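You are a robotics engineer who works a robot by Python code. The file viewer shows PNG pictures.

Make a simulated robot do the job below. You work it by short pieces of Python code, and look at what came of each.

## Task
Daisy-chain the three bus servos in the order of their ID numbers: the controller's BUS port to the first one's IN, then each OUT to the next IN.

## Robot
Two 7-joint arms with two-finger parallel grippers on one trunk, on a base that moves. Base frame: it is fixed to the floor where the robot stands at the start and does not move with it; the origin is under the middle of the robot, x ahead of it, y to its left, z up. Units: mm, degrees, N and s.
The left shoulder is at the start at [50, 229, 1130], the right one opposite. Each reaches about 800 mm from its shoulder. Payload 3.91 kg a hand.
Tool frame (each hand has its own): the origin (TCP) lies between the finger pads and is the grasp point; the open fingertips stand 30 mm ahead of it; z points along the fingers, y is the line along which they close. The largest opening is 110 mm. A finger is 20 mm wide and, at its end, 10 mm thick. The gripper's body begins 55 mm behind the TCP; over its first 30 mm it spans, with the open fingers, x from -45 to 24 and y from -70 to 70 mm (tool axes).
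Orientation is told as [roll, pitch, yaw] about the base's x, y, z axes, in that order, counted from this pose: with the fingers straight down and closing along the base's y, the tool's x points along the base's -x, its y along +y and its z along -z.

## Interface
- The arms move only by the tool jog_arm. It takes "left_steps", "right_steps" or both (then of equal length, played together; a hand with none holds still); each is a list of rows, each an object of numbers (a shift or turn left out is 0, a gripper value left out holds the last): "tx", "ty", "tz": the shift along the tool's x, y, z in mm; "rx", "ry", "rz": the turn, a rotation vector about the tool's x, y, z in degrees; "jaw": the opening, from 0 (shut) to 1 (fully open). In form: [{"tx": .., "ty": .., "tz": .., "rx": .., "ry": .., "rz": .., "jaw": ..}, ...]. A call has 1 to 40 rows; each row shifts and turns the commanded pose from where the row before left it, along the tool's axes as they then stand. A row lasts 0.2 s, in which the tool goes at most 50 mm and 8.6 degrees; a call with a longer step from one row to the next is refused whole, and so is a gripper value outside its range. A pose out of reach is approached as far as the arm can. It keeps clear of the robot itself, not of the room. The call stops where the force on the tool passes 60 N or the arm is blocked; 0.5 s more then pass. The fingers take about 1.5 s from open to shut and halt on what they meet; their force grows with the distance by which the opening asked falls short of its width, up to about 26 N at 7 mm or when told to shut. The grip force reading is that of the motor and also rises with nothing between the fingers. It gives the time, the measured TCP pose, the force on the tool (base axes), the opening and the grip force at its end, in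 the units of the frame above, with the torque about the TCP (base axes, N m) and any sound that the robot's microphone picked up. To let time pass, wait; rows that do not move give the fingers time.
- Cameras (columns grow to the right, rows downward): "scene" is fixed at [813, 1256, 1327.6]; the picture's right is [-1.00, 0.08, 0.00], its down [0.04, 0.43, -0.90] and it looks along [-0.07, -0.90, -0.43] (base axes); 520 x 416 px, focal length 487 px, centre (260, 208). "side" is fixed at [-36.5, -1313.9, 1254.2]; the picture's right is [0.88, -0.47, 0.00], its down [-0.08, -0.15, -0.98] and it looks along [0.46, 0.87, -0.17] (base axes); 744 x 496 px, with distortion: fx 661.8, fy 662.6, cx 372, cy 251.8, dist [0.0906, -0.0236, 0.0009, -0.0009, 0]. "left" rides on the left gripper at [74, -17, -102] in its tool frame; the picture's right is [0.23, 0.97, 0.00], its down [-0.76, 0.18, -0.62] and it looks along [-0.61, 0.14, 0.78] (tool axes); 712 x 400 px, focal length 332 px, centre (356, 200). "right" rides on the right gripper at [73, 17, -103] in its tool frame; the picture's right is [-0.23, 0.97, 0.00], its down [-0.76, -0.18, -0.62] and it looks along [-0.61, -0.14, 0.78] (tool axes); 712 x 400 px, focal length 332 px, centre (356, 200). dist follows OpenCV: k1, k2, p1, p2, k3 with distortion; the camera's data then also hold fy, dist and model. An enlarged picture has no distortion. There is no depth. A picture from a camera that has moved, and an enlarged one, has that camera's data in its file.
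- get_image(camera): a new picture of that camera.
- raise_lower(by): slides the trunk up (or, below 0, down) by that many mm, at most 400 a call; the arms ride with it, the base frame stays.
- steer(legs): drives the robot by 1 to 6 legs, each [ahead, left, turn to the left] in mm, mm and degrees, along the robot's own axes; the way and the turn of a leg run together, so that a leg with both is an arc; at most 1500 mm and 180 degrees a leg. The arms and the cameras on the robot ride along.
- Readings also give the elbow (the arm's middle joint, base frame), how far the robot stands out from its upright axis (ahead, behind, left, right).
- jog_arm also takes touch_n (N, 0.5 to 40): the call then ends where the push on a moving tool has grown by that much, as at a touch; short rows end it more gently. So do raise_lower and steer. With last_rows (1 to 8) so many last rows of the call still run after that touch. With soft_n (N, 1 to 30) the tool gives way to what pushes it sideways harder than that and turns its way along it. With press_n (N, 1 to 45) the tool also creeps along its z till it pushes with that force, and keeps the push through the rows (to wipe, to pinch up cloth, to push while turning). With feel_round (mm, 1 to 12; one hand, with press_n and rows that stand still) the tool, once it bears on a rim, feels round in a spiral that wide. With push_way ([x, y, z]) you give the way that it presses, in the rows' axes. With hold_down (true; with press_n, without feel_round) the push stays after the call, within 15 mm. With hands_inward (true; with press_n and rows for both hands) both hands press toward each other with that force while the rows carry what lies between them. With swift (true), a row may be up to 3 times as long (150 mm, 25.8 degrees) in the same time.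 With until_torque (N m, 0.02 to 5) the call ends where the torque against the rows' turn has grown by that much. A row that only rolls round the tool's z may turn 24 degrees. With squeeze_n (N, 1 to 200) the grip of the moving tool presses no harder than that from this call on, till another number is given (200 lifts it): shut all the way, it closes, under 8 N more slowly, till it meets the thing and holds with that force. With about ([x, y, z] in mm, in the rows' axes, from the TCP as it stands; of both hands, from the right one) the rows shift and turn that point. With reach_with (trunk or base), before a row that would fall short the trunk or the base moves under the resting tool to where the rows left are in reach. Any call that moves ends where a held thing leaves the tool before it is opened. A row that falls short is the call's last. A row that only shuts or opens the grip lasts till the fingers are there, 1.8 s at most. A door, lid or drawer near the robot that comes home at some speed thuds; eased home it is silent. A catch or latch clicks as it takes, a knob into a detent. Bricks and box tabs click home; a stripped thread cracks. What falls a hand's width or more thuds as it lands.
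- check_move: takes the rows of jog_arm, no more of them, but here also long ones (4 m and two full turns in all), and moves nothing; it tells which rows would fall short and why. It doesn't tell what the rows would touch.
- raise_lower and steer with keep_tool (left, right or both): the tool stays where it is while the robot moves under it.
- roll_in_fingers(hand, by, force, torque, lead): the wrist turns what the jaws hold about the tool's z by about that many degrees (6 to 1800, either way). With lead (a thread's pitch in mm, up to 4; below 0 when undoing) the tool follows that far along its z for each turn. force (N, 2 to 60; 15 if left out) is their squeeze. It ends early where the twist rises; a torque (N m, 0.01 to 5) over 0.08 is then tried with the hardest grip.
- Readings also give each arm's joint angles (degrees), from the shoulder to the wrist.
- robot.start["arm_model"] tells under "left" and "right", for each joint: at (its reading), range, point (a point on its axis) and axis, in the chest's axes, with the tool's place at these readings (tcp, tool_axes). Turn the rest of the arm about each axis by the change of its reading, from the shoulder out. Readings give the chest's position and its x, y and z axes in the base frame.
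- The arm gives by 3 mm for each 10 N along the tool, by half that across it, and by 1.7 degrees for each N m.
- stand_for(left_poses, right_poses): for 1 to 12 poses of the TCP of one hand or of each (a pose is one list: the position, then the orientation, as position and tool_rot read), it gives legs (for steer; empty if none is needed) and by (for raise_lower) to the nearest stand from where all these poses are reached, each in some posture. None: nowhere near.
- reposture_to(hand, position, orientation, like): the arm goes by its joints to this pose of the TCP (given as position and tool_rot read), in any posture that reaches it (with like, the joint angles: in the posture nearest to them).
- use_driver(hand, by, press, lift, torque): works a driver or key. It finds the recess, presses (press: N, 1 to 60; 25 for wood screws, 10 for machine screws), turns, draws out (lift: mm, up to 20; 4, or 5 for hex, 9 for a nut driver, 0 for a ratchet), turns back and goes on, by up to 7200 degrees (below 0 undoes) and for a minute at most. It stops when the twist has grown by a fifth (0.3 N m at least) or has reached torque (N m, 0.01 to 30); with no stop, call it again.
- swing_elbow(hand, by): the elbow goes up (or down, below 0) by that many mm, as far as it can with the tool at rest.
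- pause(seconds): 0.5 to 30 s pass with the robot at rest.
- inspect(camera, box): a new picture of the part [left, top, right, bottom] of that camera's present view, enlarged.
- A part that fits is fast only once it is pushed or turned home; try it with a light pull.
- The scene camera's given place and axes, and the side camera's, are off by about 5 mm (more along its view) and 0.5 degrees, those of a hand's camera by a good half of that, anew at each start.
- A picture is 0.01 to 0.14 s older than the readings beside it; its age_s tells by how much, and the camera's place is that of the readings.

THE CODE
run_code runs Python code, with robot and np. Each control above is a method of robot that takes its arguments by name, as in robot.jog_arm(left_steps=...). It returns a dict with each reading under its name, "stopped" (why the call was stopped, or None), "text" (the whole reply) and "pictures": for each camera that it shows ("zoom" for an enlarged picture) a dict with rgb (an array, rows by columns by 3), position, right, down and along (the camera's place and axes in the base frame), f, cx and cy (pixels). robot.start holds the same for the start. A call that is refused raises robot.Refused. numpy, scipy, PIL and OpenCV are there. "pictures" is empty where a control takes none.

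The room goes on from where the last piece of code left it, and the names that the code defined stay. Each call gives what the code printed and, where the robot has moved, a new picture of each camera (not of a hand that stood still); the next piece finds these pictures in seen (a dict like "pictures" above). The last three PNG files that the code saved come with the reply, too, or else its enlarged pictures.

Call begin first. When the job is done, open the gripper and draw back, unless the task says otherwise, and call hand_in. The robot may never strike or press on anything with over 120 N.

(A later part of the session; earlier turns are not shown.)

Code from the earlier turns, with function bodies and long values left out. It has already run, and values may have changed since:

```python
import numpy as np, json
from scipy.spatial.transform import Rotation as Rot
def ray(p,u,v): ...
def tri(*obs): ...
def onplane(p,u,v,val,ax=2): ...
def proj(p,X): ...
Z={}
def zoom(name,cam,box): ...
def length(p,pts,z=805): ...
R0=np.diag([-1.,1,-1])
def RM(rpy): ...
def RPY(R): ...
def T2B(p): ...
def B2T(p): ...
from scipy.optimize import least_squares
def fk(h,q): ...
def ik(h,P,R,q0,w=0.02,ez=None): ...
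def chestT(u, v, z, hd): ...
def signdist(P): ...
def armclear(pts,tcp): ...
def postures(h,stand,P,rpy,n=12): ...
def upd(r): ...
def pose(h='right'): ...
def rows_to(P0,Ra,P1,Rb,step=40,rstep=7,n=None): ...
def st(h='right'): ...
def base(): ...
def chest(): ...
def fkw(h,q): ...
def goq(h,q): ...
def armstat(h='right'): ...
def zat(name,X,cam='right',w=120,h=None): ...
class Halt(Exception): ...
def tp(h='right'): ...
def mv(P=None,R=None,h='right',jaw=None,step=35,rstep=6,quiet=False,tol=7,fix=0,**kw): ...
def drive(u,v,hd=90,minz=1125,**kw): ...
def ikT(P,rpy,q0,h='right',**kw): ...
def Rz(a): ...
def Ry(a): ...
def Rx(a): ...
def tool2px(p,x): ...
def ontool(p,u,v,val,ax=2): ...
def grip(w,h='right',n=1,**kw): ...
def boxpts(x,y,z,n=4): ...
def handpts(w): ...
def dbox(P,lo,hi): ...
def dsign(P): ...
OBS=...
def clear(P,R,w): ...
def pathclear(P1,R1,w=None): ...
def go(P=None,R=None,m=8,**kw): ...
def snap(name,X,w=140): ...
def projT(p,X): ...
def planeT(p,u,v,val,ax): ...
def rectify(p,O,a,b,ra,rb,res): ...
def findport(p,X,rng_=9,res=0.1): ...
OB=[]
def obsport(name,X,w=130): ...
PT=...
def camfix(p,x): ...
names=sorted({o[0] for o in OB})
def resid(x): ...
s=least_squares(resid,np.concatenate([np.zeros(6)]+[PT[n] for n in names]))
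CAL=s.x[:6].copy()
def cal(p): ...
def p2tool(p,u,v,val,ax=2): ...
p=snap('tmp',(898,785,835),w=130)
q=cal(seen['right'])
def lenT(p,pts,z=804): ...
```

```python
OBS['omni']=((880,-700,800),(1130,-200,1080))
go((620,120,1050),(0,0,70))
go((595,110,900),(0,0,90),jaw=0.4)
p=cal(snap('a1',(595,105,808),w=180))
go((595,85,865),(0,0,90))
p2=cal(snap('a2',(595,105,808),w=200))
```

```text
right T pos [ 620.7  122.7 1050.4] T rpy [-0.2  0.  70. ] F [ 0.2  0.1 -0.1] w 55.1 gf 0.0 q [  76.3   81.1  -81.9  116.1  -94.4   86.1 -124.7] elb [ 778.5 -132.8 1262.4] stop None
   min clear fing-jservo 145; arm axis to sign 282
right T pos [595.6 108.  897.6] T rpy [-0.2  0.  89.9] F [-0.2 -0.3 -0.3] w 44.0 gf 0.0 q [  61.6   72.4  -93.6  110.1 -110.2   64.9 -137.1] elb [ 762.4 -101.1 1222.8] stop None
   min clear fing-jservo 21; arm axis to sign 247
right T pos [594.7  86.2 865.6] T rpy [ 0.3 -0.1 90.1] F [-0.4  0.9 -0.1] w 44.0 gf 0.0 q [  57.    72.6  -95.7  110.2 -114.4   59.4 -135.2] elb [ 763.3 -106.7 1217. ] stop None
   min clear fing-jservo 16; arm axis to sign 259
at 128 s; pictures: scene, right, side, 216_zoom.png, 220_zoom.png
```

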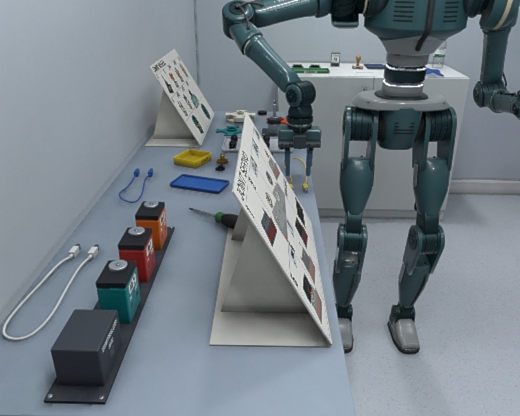

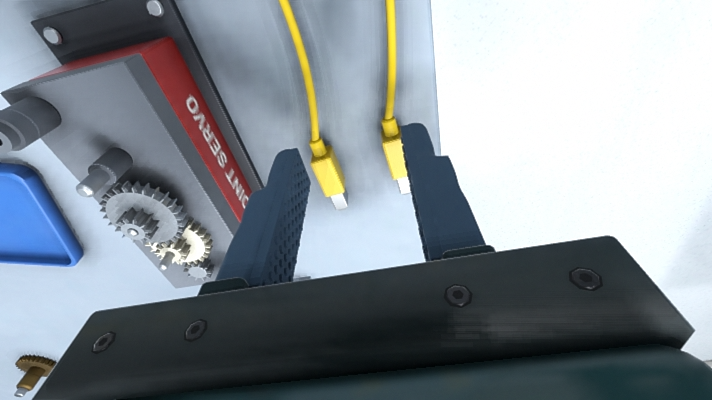

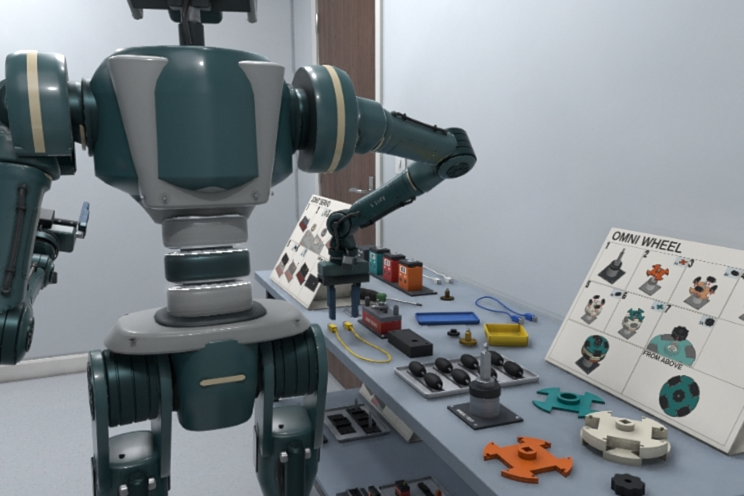

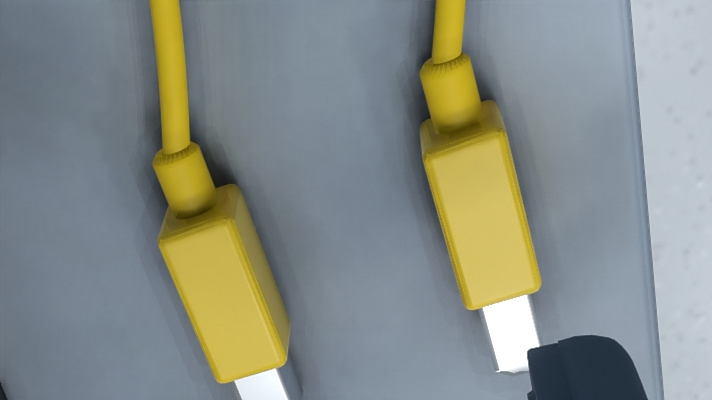

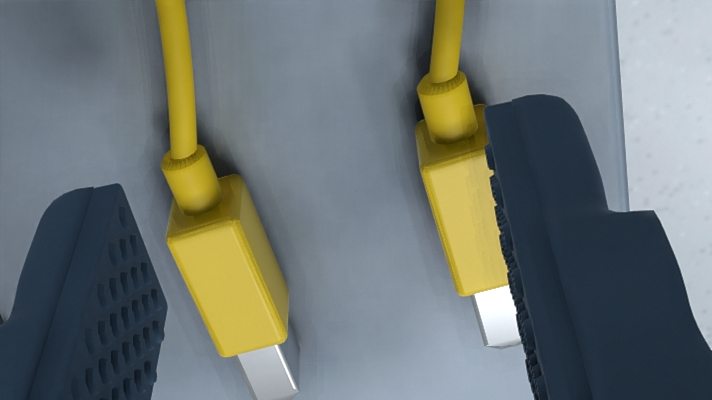

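```python
for n,a,b in [('o rl',(423,160),(420,172)),('o fl',(467,310),(459,296)),('i rl',(159,245),(166,238)),('i rr',(232,222),(238,222)),('i fr',(287,364),(287,340)),('i fl',(219,383),(222,357))]:
    X,e=tri((p,*a),(p2,*b));print(n,B2T(X),e,planeT(p,*a,815.5,2),planeT(p2,*b,815.5,2))
print([planeT(p,*a,815.5,2) for a in [(423,160),(505,134),(541,290),(467,310)]])
grip(0)
go((585,180,850),(0,0,90))
r=go((585,180,822),(0,0,90),step=2,touch_n=2,tol=30)
print(r['text'][:300])
```

```text
o rl [580.5  96.8 810.5] [0. 0.] [580.4  95.2 815.5] [580.4  94.1 815.5]
o fl [578.2 121.3 809.3] [0. 0.] [578.2 118.5 815.5] [578.1 116.9 815.5]
i rl [622.2 101.8 806.8] [0. 0.] [620.1  98.8 815.5] [619.7  96.8 815.5]
i rr [609.8  99.9 809.4] [0.1 0.1] [608.8  97.8 815.5] [608.3  96.5 815.5]
i fr [607.8 124.4 808.7] [0. 0.] [606.7 121.2 815.5] [606.4 119.5 815.5]
i fl [619.2 124.7 809.8] [0. 0.] [617.9 122.  815.5] [617.6 120.5 815.5]
[array([580.4,  95.2, 815.5]), array([568.7,  94.2, 815.5]), array([566.9, 117.8, 815.5]), array([578.2, 118.5, 815.5])]
right T pos [594.7  86.  865.6] T rpy [ 0.3 -0.1 90.1] F [-0.3  1.   0.3] w 0.0 gf 20.9 q [  57.    72.6  -95.7  110.2 -114.4   59.4 -135.2] elb [ 763.3 -106.7 1217. ] stop None
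right T pos [583.8 180.8 850.7] T rpy [-0.2  0.2 90.3] F [-0.5  1.  -0.2] w 0.0 gf 20.5 q [  61.6   57.5  -94.7   89.3 -106.5   61.9 -143.4] elb [ 723.5  -39.8 1189.4] stop None
   min clear body-jservo 30; arm axis to sign 178
Traceback (most recent call last):
  File "code37", line 7, in <module>
    r=go((585,180,822),(0,0,90),step=2,touch_n=2,tol=30)
  File "code29", line 42, in go
    if c[k]<m: raise Halt(f'clearance {k} {c[k]:.0f}')
               ^^^^^^^^^^^^^^^^^^^^^^^^^^^^^^^^^^^^^^^
Halt: clearance body-jservo 2
at 130 s; pictures: scene, right, side
```

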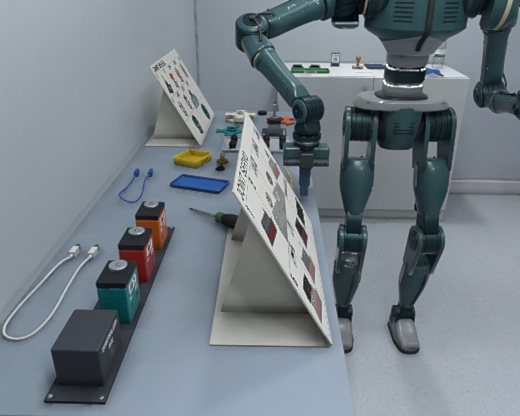

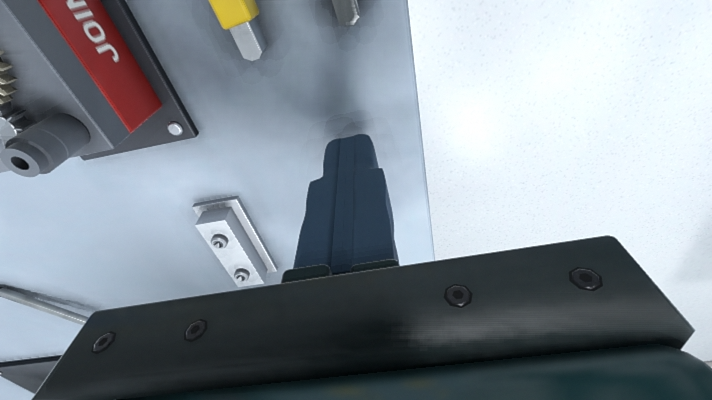

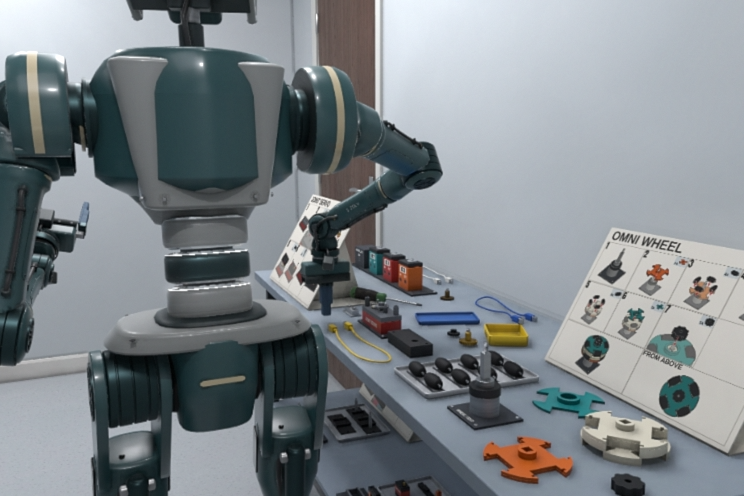

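```python
go((568,175,845),(0,0,90))
r=go((568,175,820),(0,0,90),step=1.5,touch_n=2,tol=30)
upd(robot.pause(seconds=0.5));st()
go((568,175,850),(0,0,90))
```

```text
right T pos [568.8 174.4 846.1] T rpy [-0.1 -0.6 89.8] F [-0.5  0.2 -0.1] w 0.0 gf 20.0 q [  60.7   56.8  -95.    91.4 -108.9   61.3 -139.3] elb [ 721.3  -35.7 1185.4] stop None
   min clear body-jservo 29; arm axis to sign 191
right T pos [569.  174.6 829.7] T rpy [ 0.2  0.  89.8] F [0.2 0.6 1.2] w 0.0 gf 20.2 q [  59.3   55.4  -95.2   88.6 -108.6   59.6 -140.5] elb [ 719.6  -35.8 1176.5] stop stopped in row 12 (right hand): the force on the tool changed by as much as was asked; the commanded pose now lies on the row's line, as far along as the tool got
   min clear body-jservo 15; arm axis to sign 184
right T pos [569.  174.6 829.7] T rpy [ 0.2  0.  89.8] F [ 0.1 -0.7 -0.1] w 0.0 gf 20.2 q [  59.3   55.4  -95.2   88.6 -108.6   59.6 -140.5] elb [ 719.6  -35.8 1176.5] stop None
right T pos [569.4 174.8 847.9] T rpy [ 0.2  0.  89.8] F [ 0.1 -0.2 -0.5] w 0.0 gf 19.9 q [  60.9   57.2  -94.5   91.7 -108.2   61.9 -139.9] elb [ 723.5  -40.8 1184.8] stop None
   min clear body-jservo 17; arm axis to sign 190
at 135 s; pictures: scene, right, side
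```

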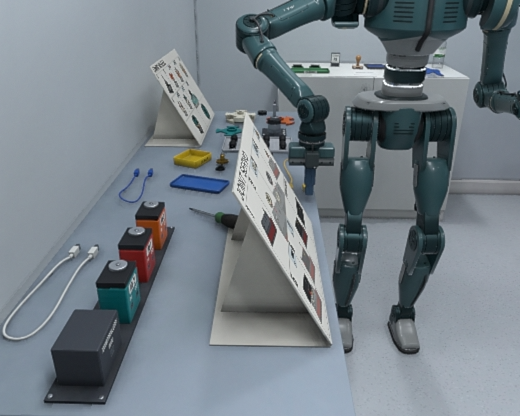

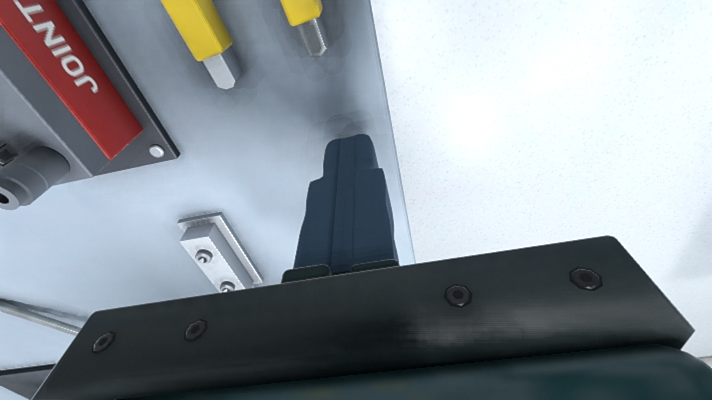

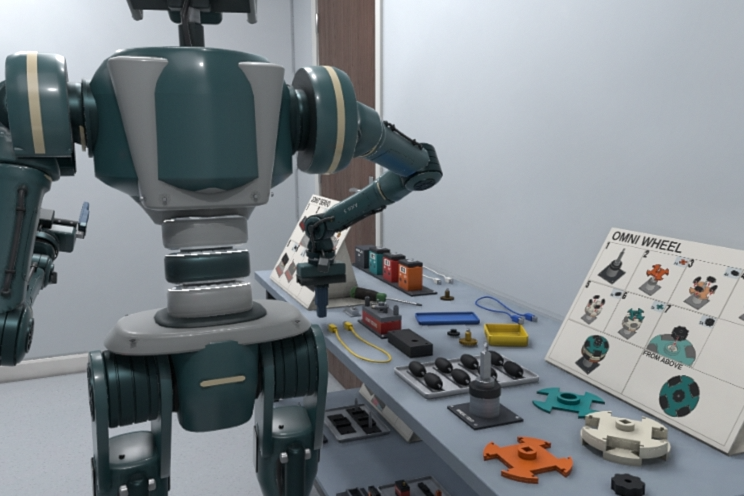

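```python
go((548,150,860),(0,0,92),quiet=True)
go((548,108,850),(0,0,92),quiet=True)
go((550,108,840.5),(0,0,92),fix=2)
go((564,108,842),(0,0,92),step=2)
snap('a1',(580,108,808),w=180)
go((575,108,843),(0,0,92),step=2)
snap('a1',(580,108,808),w=180)
go((565,100,870),(0,0,92),step=10)
snap('a1',(590,108,808),w=180);
```

```text
right T pos [550.8 107.3 840.2] T rpy [ 0.1 -0.2 92.1] F [ 0.7 -0.1 -0.1] w 0.0 gf 20.5 q [  56.8   62.8  -97.   105.6 -117.3   60.1 -130.7] elb [ 740.   -69.2 1189.1] stop None
   min clear body-jservo 38; arm axis to sign 252
right T pos [564.3 108.6 843.9] T rpy [ 0.2  0.4 91.6] F [ 0.2  0.  -0.4] w 0.0 gf 20.2 q [  57.1   64.2  -96.6  104.7 -115.3   59.9 -133.2] elb [ 743.9  -69.5 1191.6] stop None
   min clear body-jservo 29; arm axis to sign 244
right T pos [574.7 106.9 841.9] T rpy [-0.3 -0.1 92.1] F [-0.4 -0.3 -0.5] w 0.0 gf 20.4 q [  56.8   65.4  -96.7  104.6 -115.8   59.1 -134.5] elb [ 748.9  -77.4 1197.4] stop None
   min clear body-jservo 24; arm axis to sign 243
right T pos [563.3 101.1 870.7] T rpy [ 0.1 -0.2 92.1] F [0.5 0.3 0.1] w 0.0 gf 20.2 q [  58.7   67.8  -95.4  110.3 -115.1   62.6 -132.7] elb [ 755.   -83.7 1203.7] stop None
   min clear body-jservo 24; arm axis to sign 259
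at 143 s; pictures: scene, right, side, 245_zoom.png, 249_zoom.png, 253_zoom.png
```

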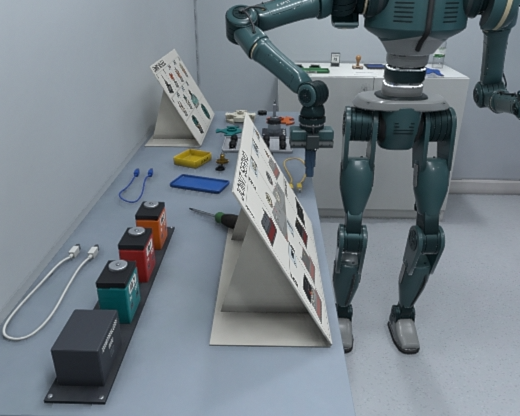

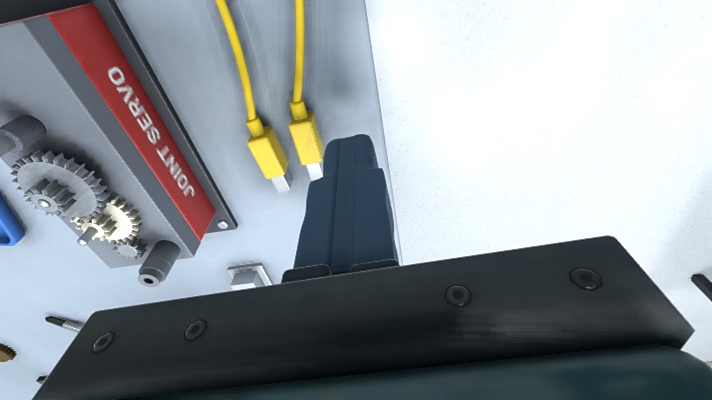

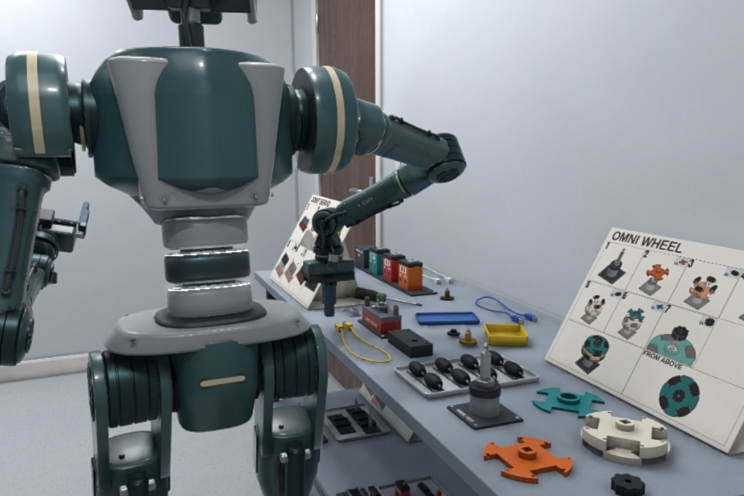

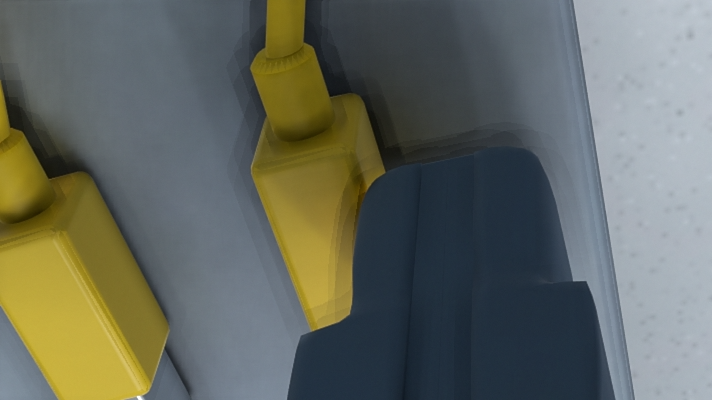

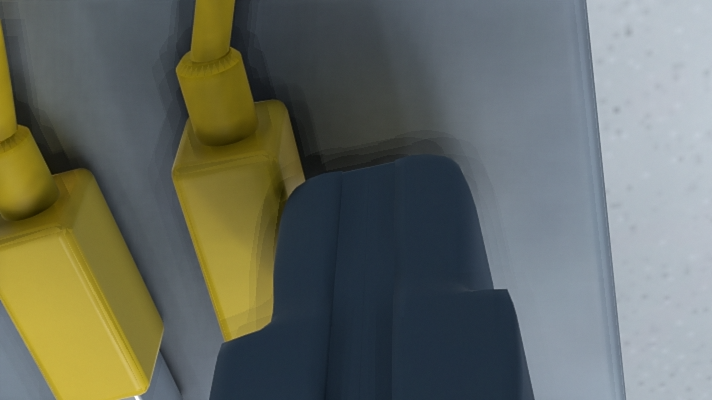

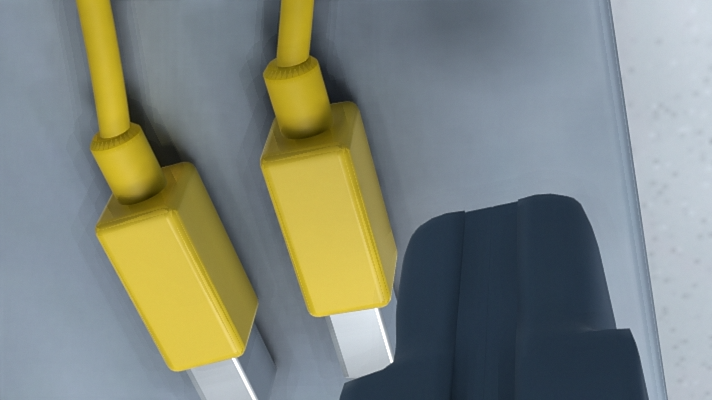

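```python
p=cal(Z['a1']);c=np.mean([planeT(p,*a,814.5,2) for a in [(262,166),(349,148),(390,303),(311,317)]],0);print(c)
go((c[0],c[1],855),(0,0,92),fix=2)
r=go((c[0],c[1],840),(0,0,92),step=1,touch_n=2.5,tol=30)
P,R=tp()
go(P+[-8,0,1.5],R,step=1.5);snap('a1',(580,108,808),w=180)
go(P+[-16,0,0],R,step=1.5);snap('a1',(580,108,808),w=180)
go(P+[-16,-5,25],R,step=5);snap('a1',(580,108,808),w=180);
```

```text
[589.7 105.5 814.5]
right T pos [589.8 106.  854.4] T rpy [-0.1  0.2 92.2] F [ 0.3 -1.2  0.6] w 0.0 gf 20.4 q [  57.5   68.5  -95.6  105.5 -113.5   59.8 -137.9] elb [ 754.2  -87.4 1203.6] stop None
   min clear body-jservo 35; arm axis to sign 239
right T pos [591.3 103.9 845.3] T rpy [-0.1  0.2 92.2] F [ 0.7 -0.3  1.3] w 0.0 gf 20.3 q [  56.4   67.6  -95.9  104.1 -114.1   58.6 -137.9] elb [ 754.   -88.  1200.3] stop stopped in row 12 (right hand): the force on the tool changed by as much as was asked; the commanded pose now lies on the row's line, as far along as the tool got
   min clear body-jservo 20; arm axis to sign 238
right T pos [583.5 106.4 846.6] T rpy [-0.1  0.2 92.2] F [-0.1 -0.  -0.1] w 0.0 gf 20.2 q [  56.6   67.   -95.7  104.8 -114.5   59.5 -136.6] elb [ 751.6  -84.3 1196.6] stop None
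   min clear body-jservo 25; arm axis to sign 240
right T pos [575.7 102.4 845.5] T rpy [-0.1  0.2 92.2] F [ 0.4  0.2 -0.8] w 0.0 gf 20.2 q [  56.2   66.3  -95.8  105.6 -115.6   59.6 -134.9] elb [ 752.1  -81.  1195.7] stop None
   min clear body-jservo 26; arm axis to sign 246
right T pos [573.9  99.  870.7] T rpy [-0.1  0.2 92.1] F [0.1 0.3 0.8] w 0.0 gf 20.4 q [  58.1   68.9  -94.5  109.8 -114.5   62.7 -134.5] elb [ 754.7  -91.4 1207. ] stop None
   min clear body-jservo 27; arm axis to sign 255
at 152 s; pictures: scene, right, side, 264_zoom.png, 268_zoom.png, 272_zoom.png
```

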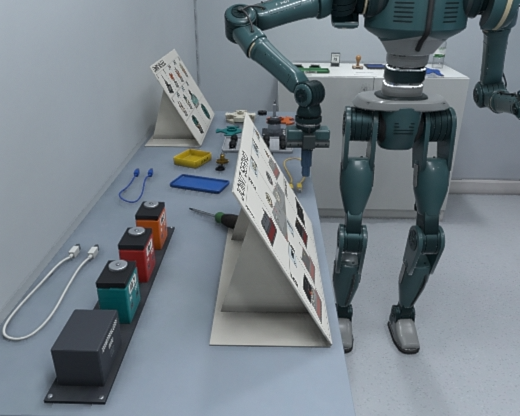

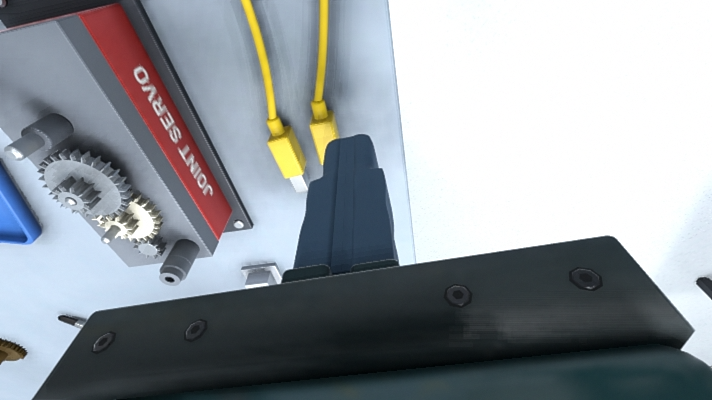

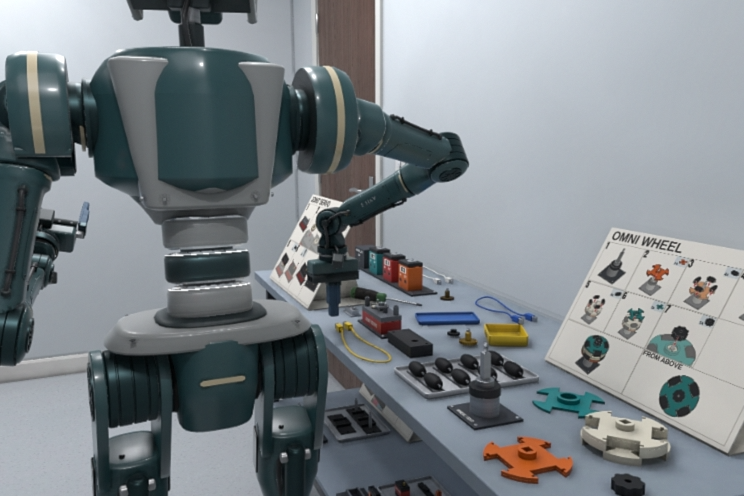

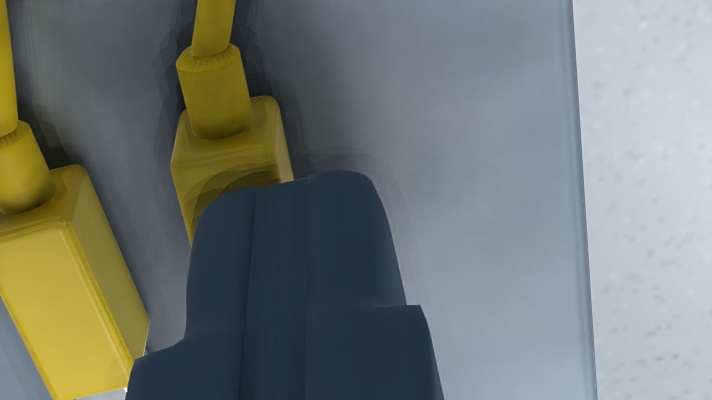

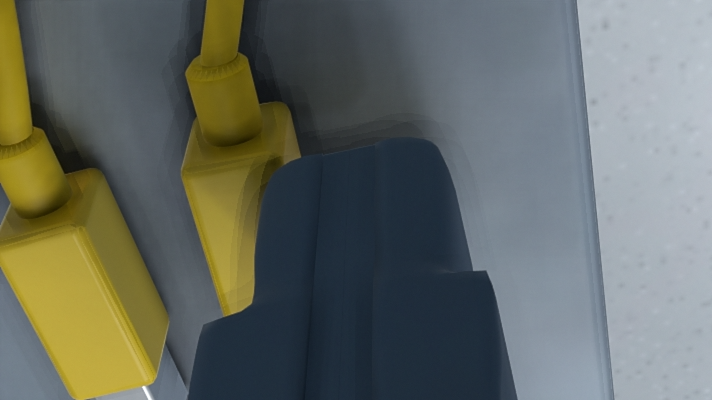

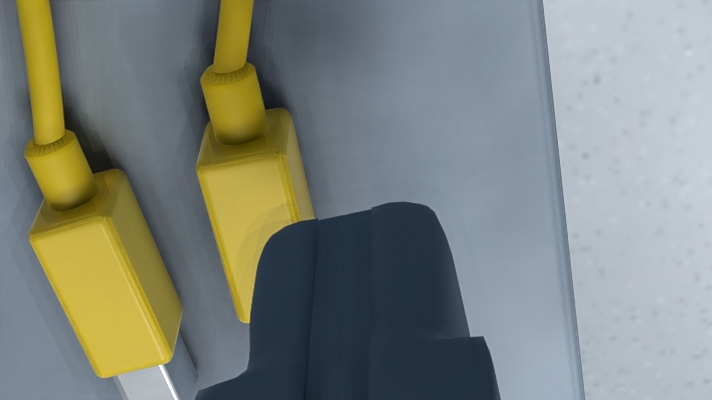

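```python
go((c[0]-2,c[1],852),(0,0,92),fix=2,quiet=True)
r=go((c[0]-2,c[1],840),(0,0,92),step=1,touch_n=2.5,tol=30)
r=upd(robot.jog_arm(right_steps=[{}]*4+[{'ty':1.2}]*14,press_n=4));st();snap('a1',(580,108,808),w=180)
P,R=tp();go(P+[-3,-5,25],R,step=5);snap('a1',(580,108,808),w=180);
```

```text
right T pos [588.5 104.1 845.3] T rpy [ 0.1  0.  91.9] F [ 1.  -0.1  0.6] w 0.0 gf 20.3 q [  55.7   67.6  -95.1  104.5 -114.6   58.5 -137.1] elb [ 751.9  -88.3 1200.2] stop stopped in row 10 (right hand): the force on the tool changed by as much as was asked; the commanded pose now lies on the row's line, as far along as the tool got
   min clear body-jservo 20; arm axis to sign 239
right T pos [569.5 102.7 845.1] T rpy [-0.3 -0.1 92.1] F [1.2 0.  3.1] w 0.0 gf 20.5 q [  55.6   65.6  -95.   105.8 -116.6   60.2 -133.7] elb [ 746.9  -82.3 1193.4] stop None
right T pos [568.1  98.2 870.1] T rpy [-0.2 -0.2 92. ] F [0.5 0.3 0.2] w 0.0 gf 20.5 q [  57.2   68.3  -93.8  110.5 -115.7   63.1 -132.9] elb [ 757.6  -87.8 1204. ] stop None
   min clear body-jservo 29; arm axis to sign 259
at 161 s; pictures: scene, right, side, 282_zoom.png, 286_zoom.png
```

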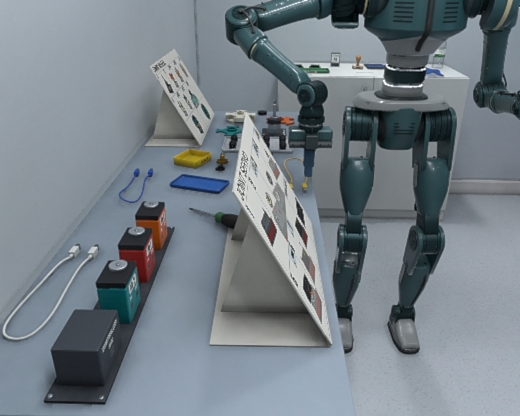

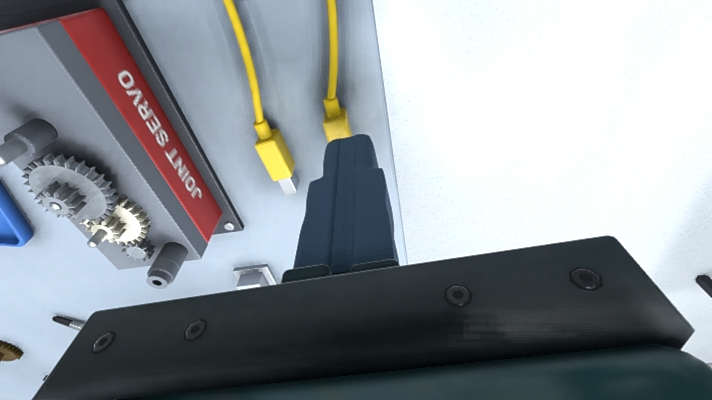

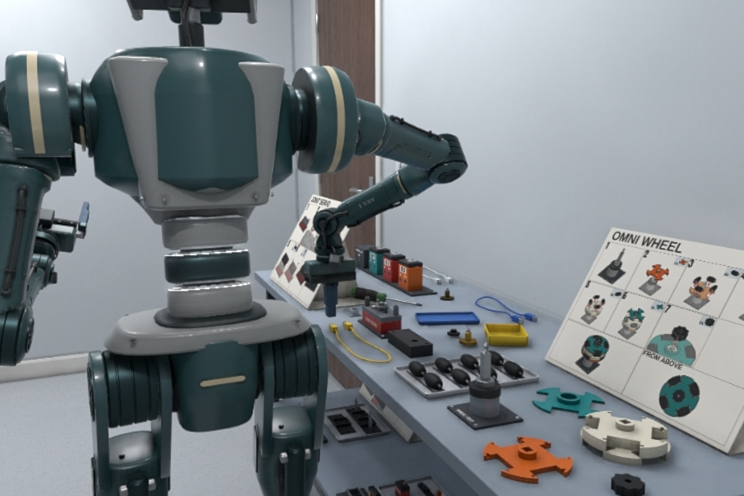

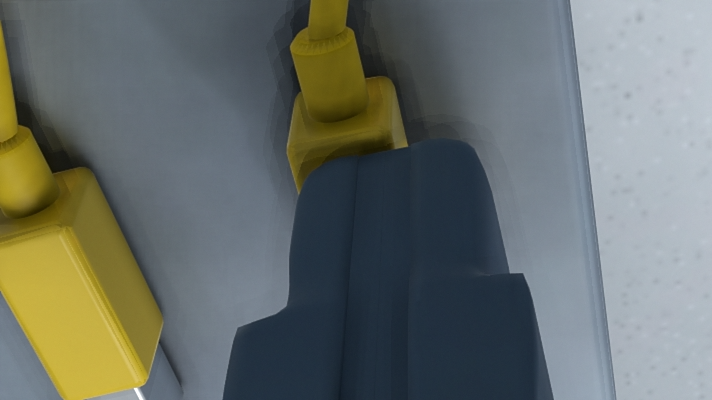

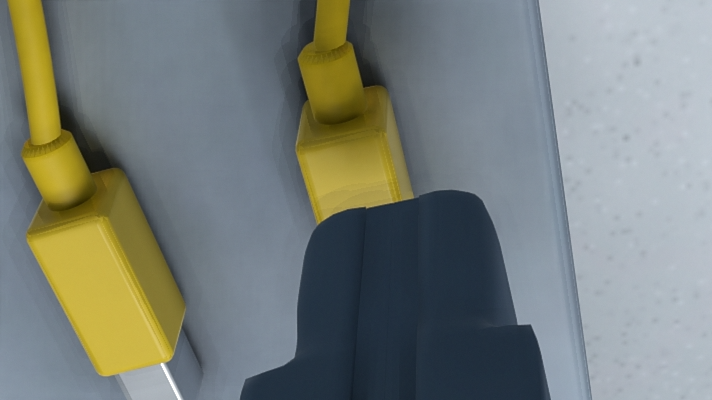

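```python
grip(28)
go((570,85,865),(0,0,92),quiet=True)
p=cal(snap('a1',(574,105,808),w=130))
```

```text
right T pos [568.1  98.3 870.1] T rpy [-0.1 -0.2 92.1] F [0.4 0.6 0.1] w 28.2 gf 0.1 q [  57.2   68.3  -93.8  110.5 -115.7   63.1 -132.9] elb [ 757.6  -87.8 1204. ] stop None
at 163 s; pictures: scene, right, side, 292_zoom.png
```

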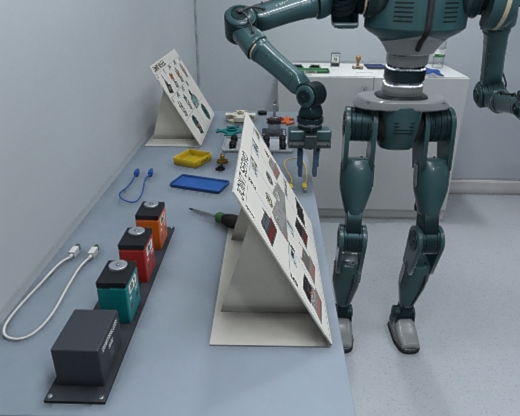

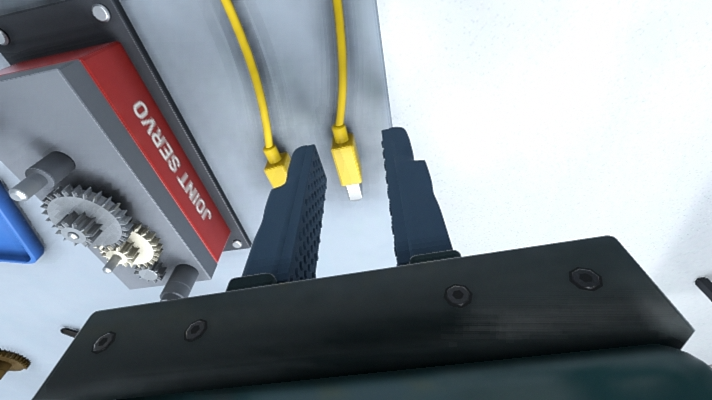

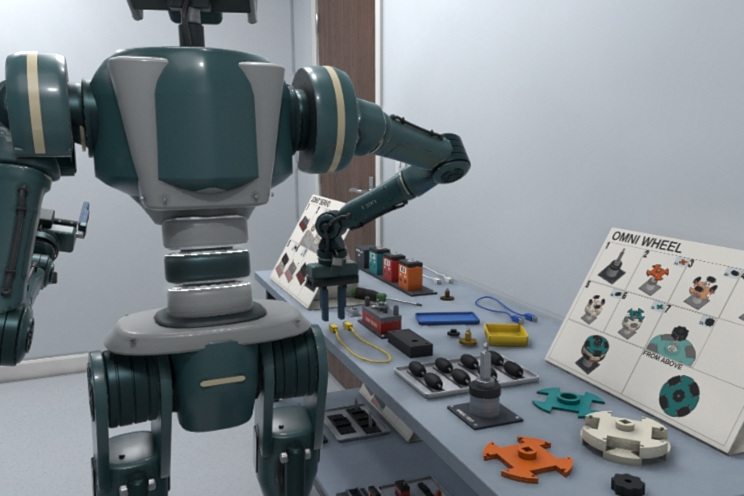

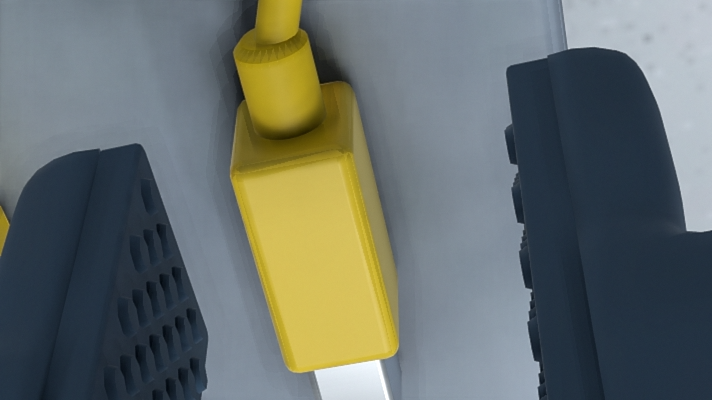

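```python
def plugpose(p,rl,rr,fr,fl,z=814.5):
    Q=np.array([planeT(p,*a,z,2) for a in (rl,rr,fr,fl)]);c=Q.mean(0);d=(Q[2]+Q[3]-Q[0]-Q[1])/2
    print('centre',c,'len',np.linalg.norm(d).round(1),'width',np.linalg.norm((Q[1]+Q[2]-Q[0]-Q[3])/2).round(1),'yaw',np.degrees(np.arctan2(d[1],d[0])).round(1))
    return c,np.degrees(np.arctan2(d[1],d[0]))
c,yaw=plugpose(p,(231,176),(352,151),(398,354),(290,373))
go((c[0],c[1]-2,850),(0,0,yaw),fix=1,quiet=True)
go((c[0],c[1]-2,832),(0,0,yaw),fix=2,step=6)
grip(0,n=2)
go((c[0],c[1]-2,930),(0,0,yaw),step=15)
zoom('s','side',[290,270,440,370]);
```

```text
centre [574.6 103.6 814.5] len 23.6 width 11.5 yaw 91.0
right T pos [576.4 100.8 831.2] T rpy [ 0.4  0.4 91. ] F [-0.5  0.1 -0.1] w 28.2 gf 0.1 q [  53.7   65.1  -94.7  103.2 -116.    58.1 -134.6] elb [ 744.8  -82.2 1187.8] stop None
   min clear body-jservo 15; arm axis to sign 241
right T pos [576.4 100.8 831.1] T rpy [ 0.4  0.4 91. ] F [-0.2  0.4 -0.6] w 11.0 gf 25.7 q [  53.7   65.1  -94.7  103.2 -116.    58.1 -134.6] elb [ 744.8  -82.2 1187.8] stop None
right T pos [573.5 102.2 929. ] T rpy [-0.2 -0.3 90.9] F [ 0.1  0.2 -0.2] w 11.0 gf 25.6 q [  61.5   73.3  -88.9  116.5 -110.2   70.4 -134. ] elb [ 764.4 -107.  1223.9] stop None
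   min clear body-jservo 12; arm axis to sign 270
at 170 s; pictures: scene, right, side, 304_zoom.png
```

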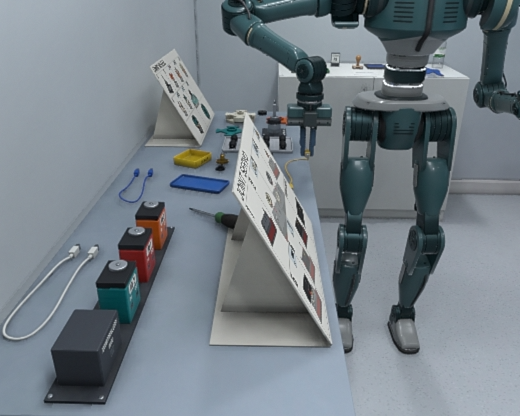

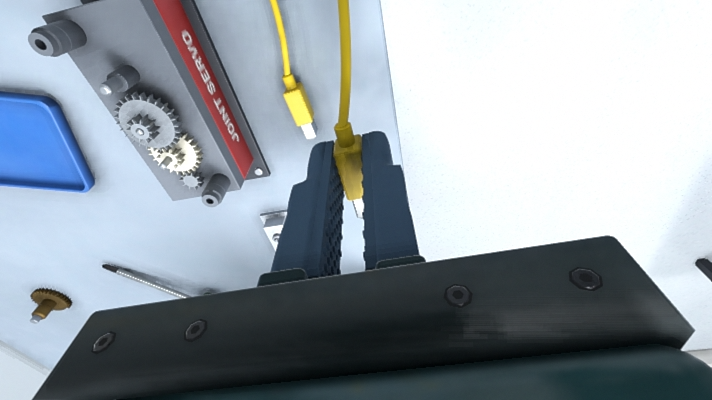

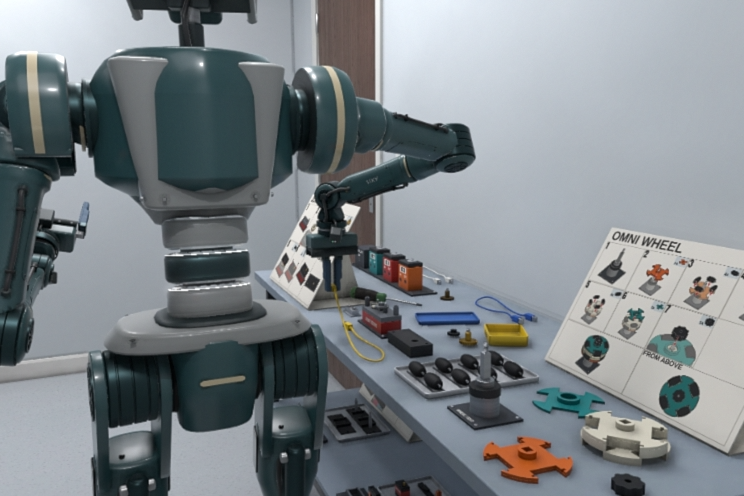

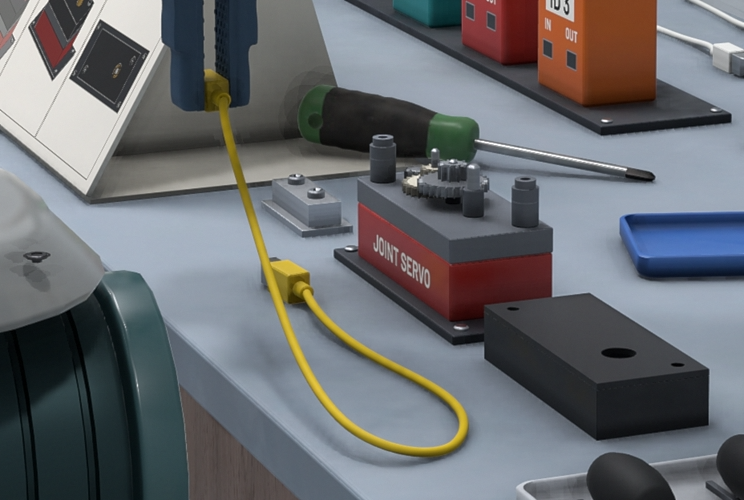

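```python
go((585,90,1050),(0,0,90),step=20)
go((595,110,1170),Rz(90)@Ry(-35)@R0,step=20)
zoom('s','side',[250,170,490,400]);
```

```text
right T pos [ 585.2   91.7 1051.6] T rpy [-0.2 -0.1 89.9] F [-0.6  0.1 -0.9] w 11.0 gf 25.9 q [  72.    82.   -78.   125.9  -95.7   86.7 -135.9] elb [ 775.5 -140.6 1258.3] stop None
   min clear fing-jservo 70; arm axis to sign 321
right T pos [ 596.1  112.1 1170.2] T rpy [  0.1 -34.9  90.1] F [-0.6  1.3 -0.3] w 11.0 gf 25.9 q [  75.7  100.1  -64.1  141.  -103.3   69.7 -134.6] elb [ 784.  -234.  1291.9] stop None
   min clear fing-jservo 156; arm axis to sign 429
at 176 s; pictures: scene, right, side, 310_zoom.png
```

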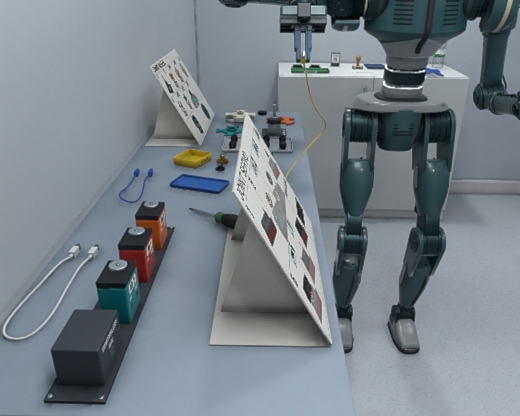

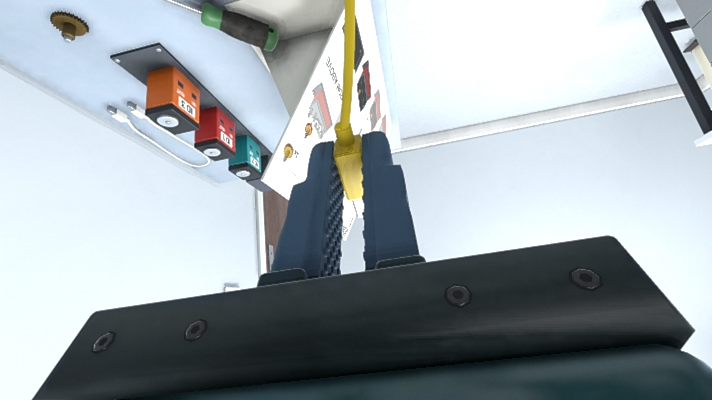

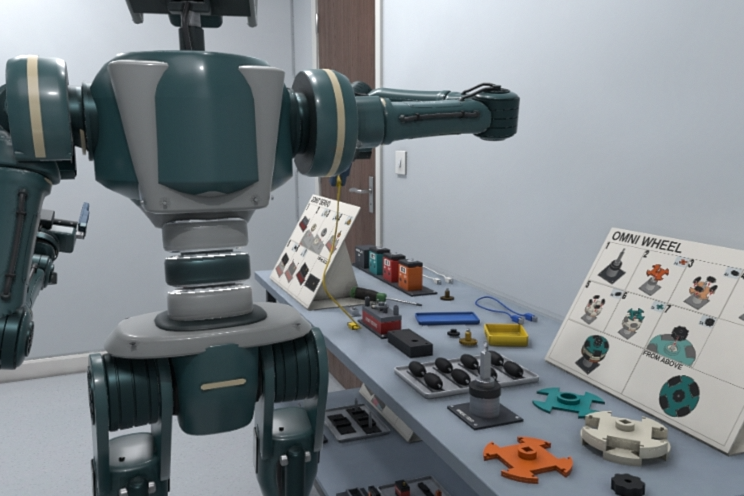

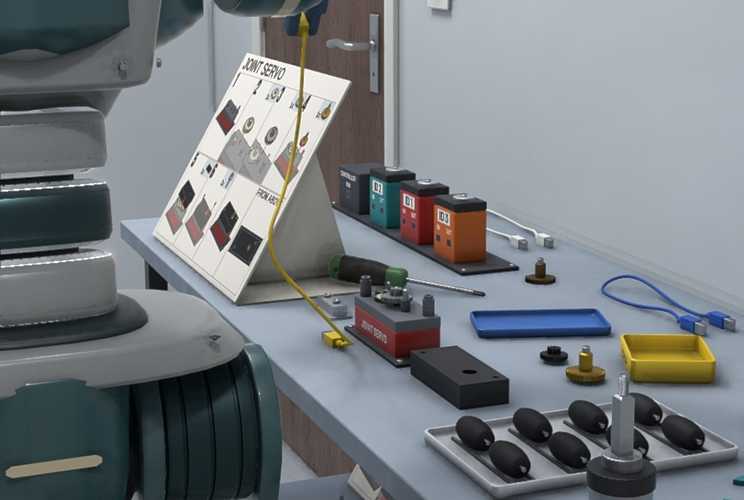

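```python
zoom('s','side',[320,280,400,340]);
go((595,150,1260),Rz(90)@Ry(-60)@R0,step=20)
zoom('s','side',[290,250,410,340]);
```

```text
right T pos [ 594.7  145.5 1257.3] T rpy [  0.5 -60.2  89.8] F [ 0.1 -0.2  0.1] w 11.0 gf 25.8 q [  79.6  103.   -60.1  143.  -116.8   56.7 -127.4] elb [ 777.8 -251.  1296.7] stop None
   min clear fing-sign 232; arm axis to sign 461
at 177 s; pictures: scene, right, side, 312_zoom.png, 315_zoom.png
```

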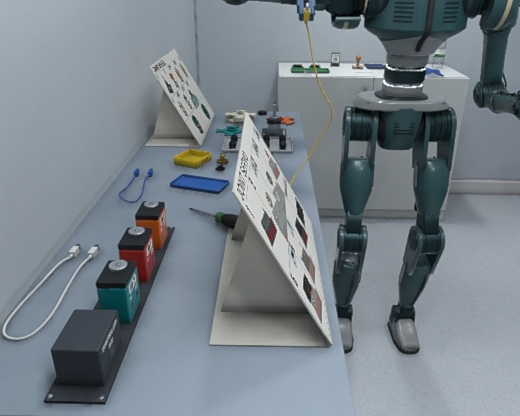

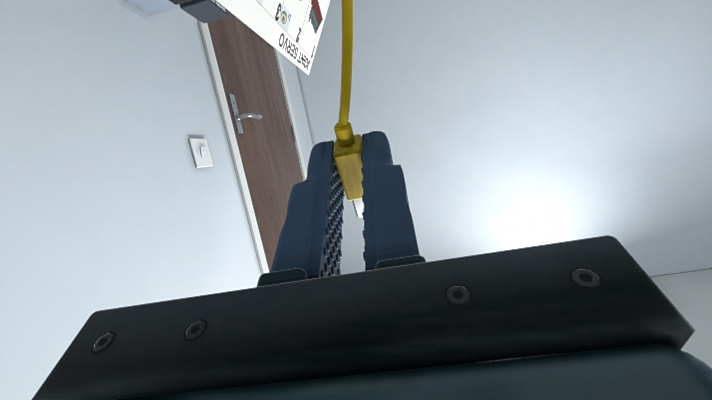

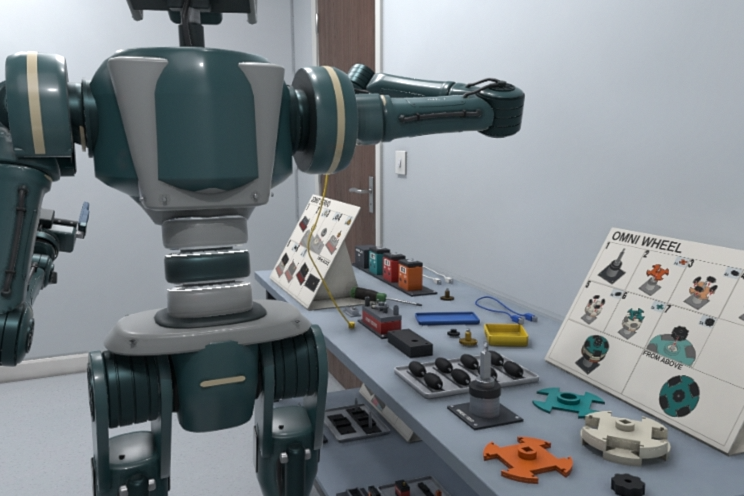

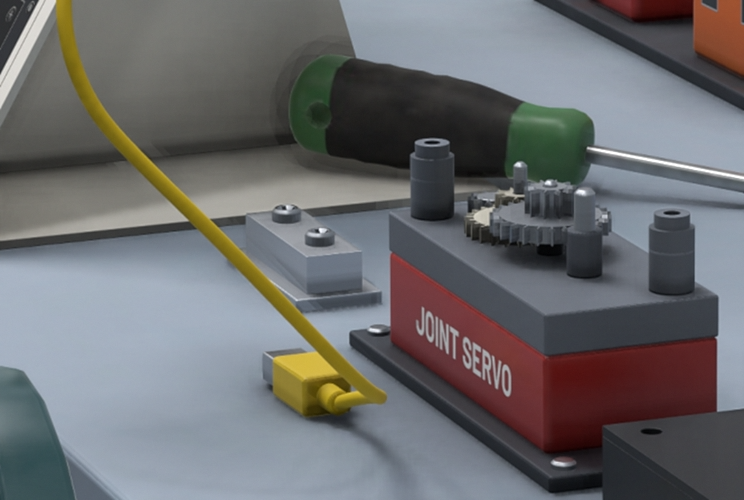

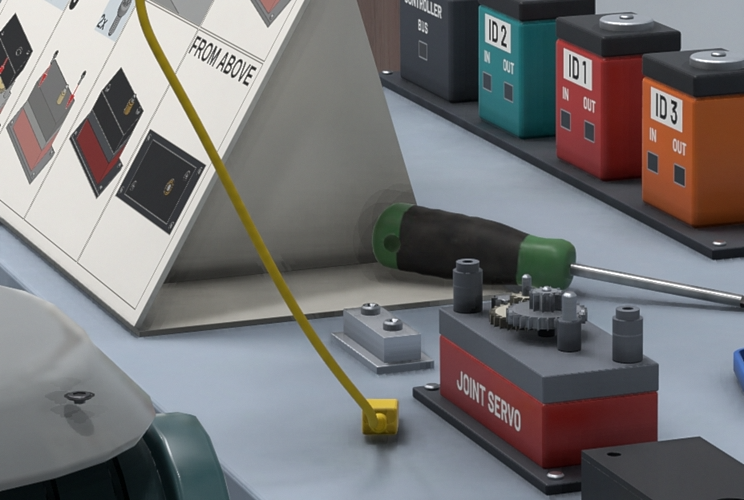

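```python
go((595,190,1300),Rz(90)@Ry(-60)@R0,step=10)
go((585,190,1400),Rz(90)@Ry(-60)@R0,step=6)
zoom('s','side',[290,230,410,340]);
```

```text
right T pos [ 596.   191.9 1300.7] T rpy [ -0.5 -60.   90. ] F [-0.1 -0.6 -0.1] w 11.0 gf 26.0 q [  81.5   89.4  -53.6  132.2 -113.8   67.7 -132.3] elb [ 785.  -176.6 1285.1] stop None
   min clear fing-sign 255; arm axis to sign 458
right T pos [ 585.3  192.4 1400.2] T rpy [  0.3 -59.9  89.8] F [-0.4  0.3  0. ] w 11.0 gf 26.0 q [  94.6   74.8  -46.1  121.2 -106.1   87.9 -138.3] elb [ 768.6 -106.1 1301.2] stop None
   min clear fing-sign 262; arm axis to sign 484
at 184 s; pictures: scene, right, side, 321_zoom.png
```

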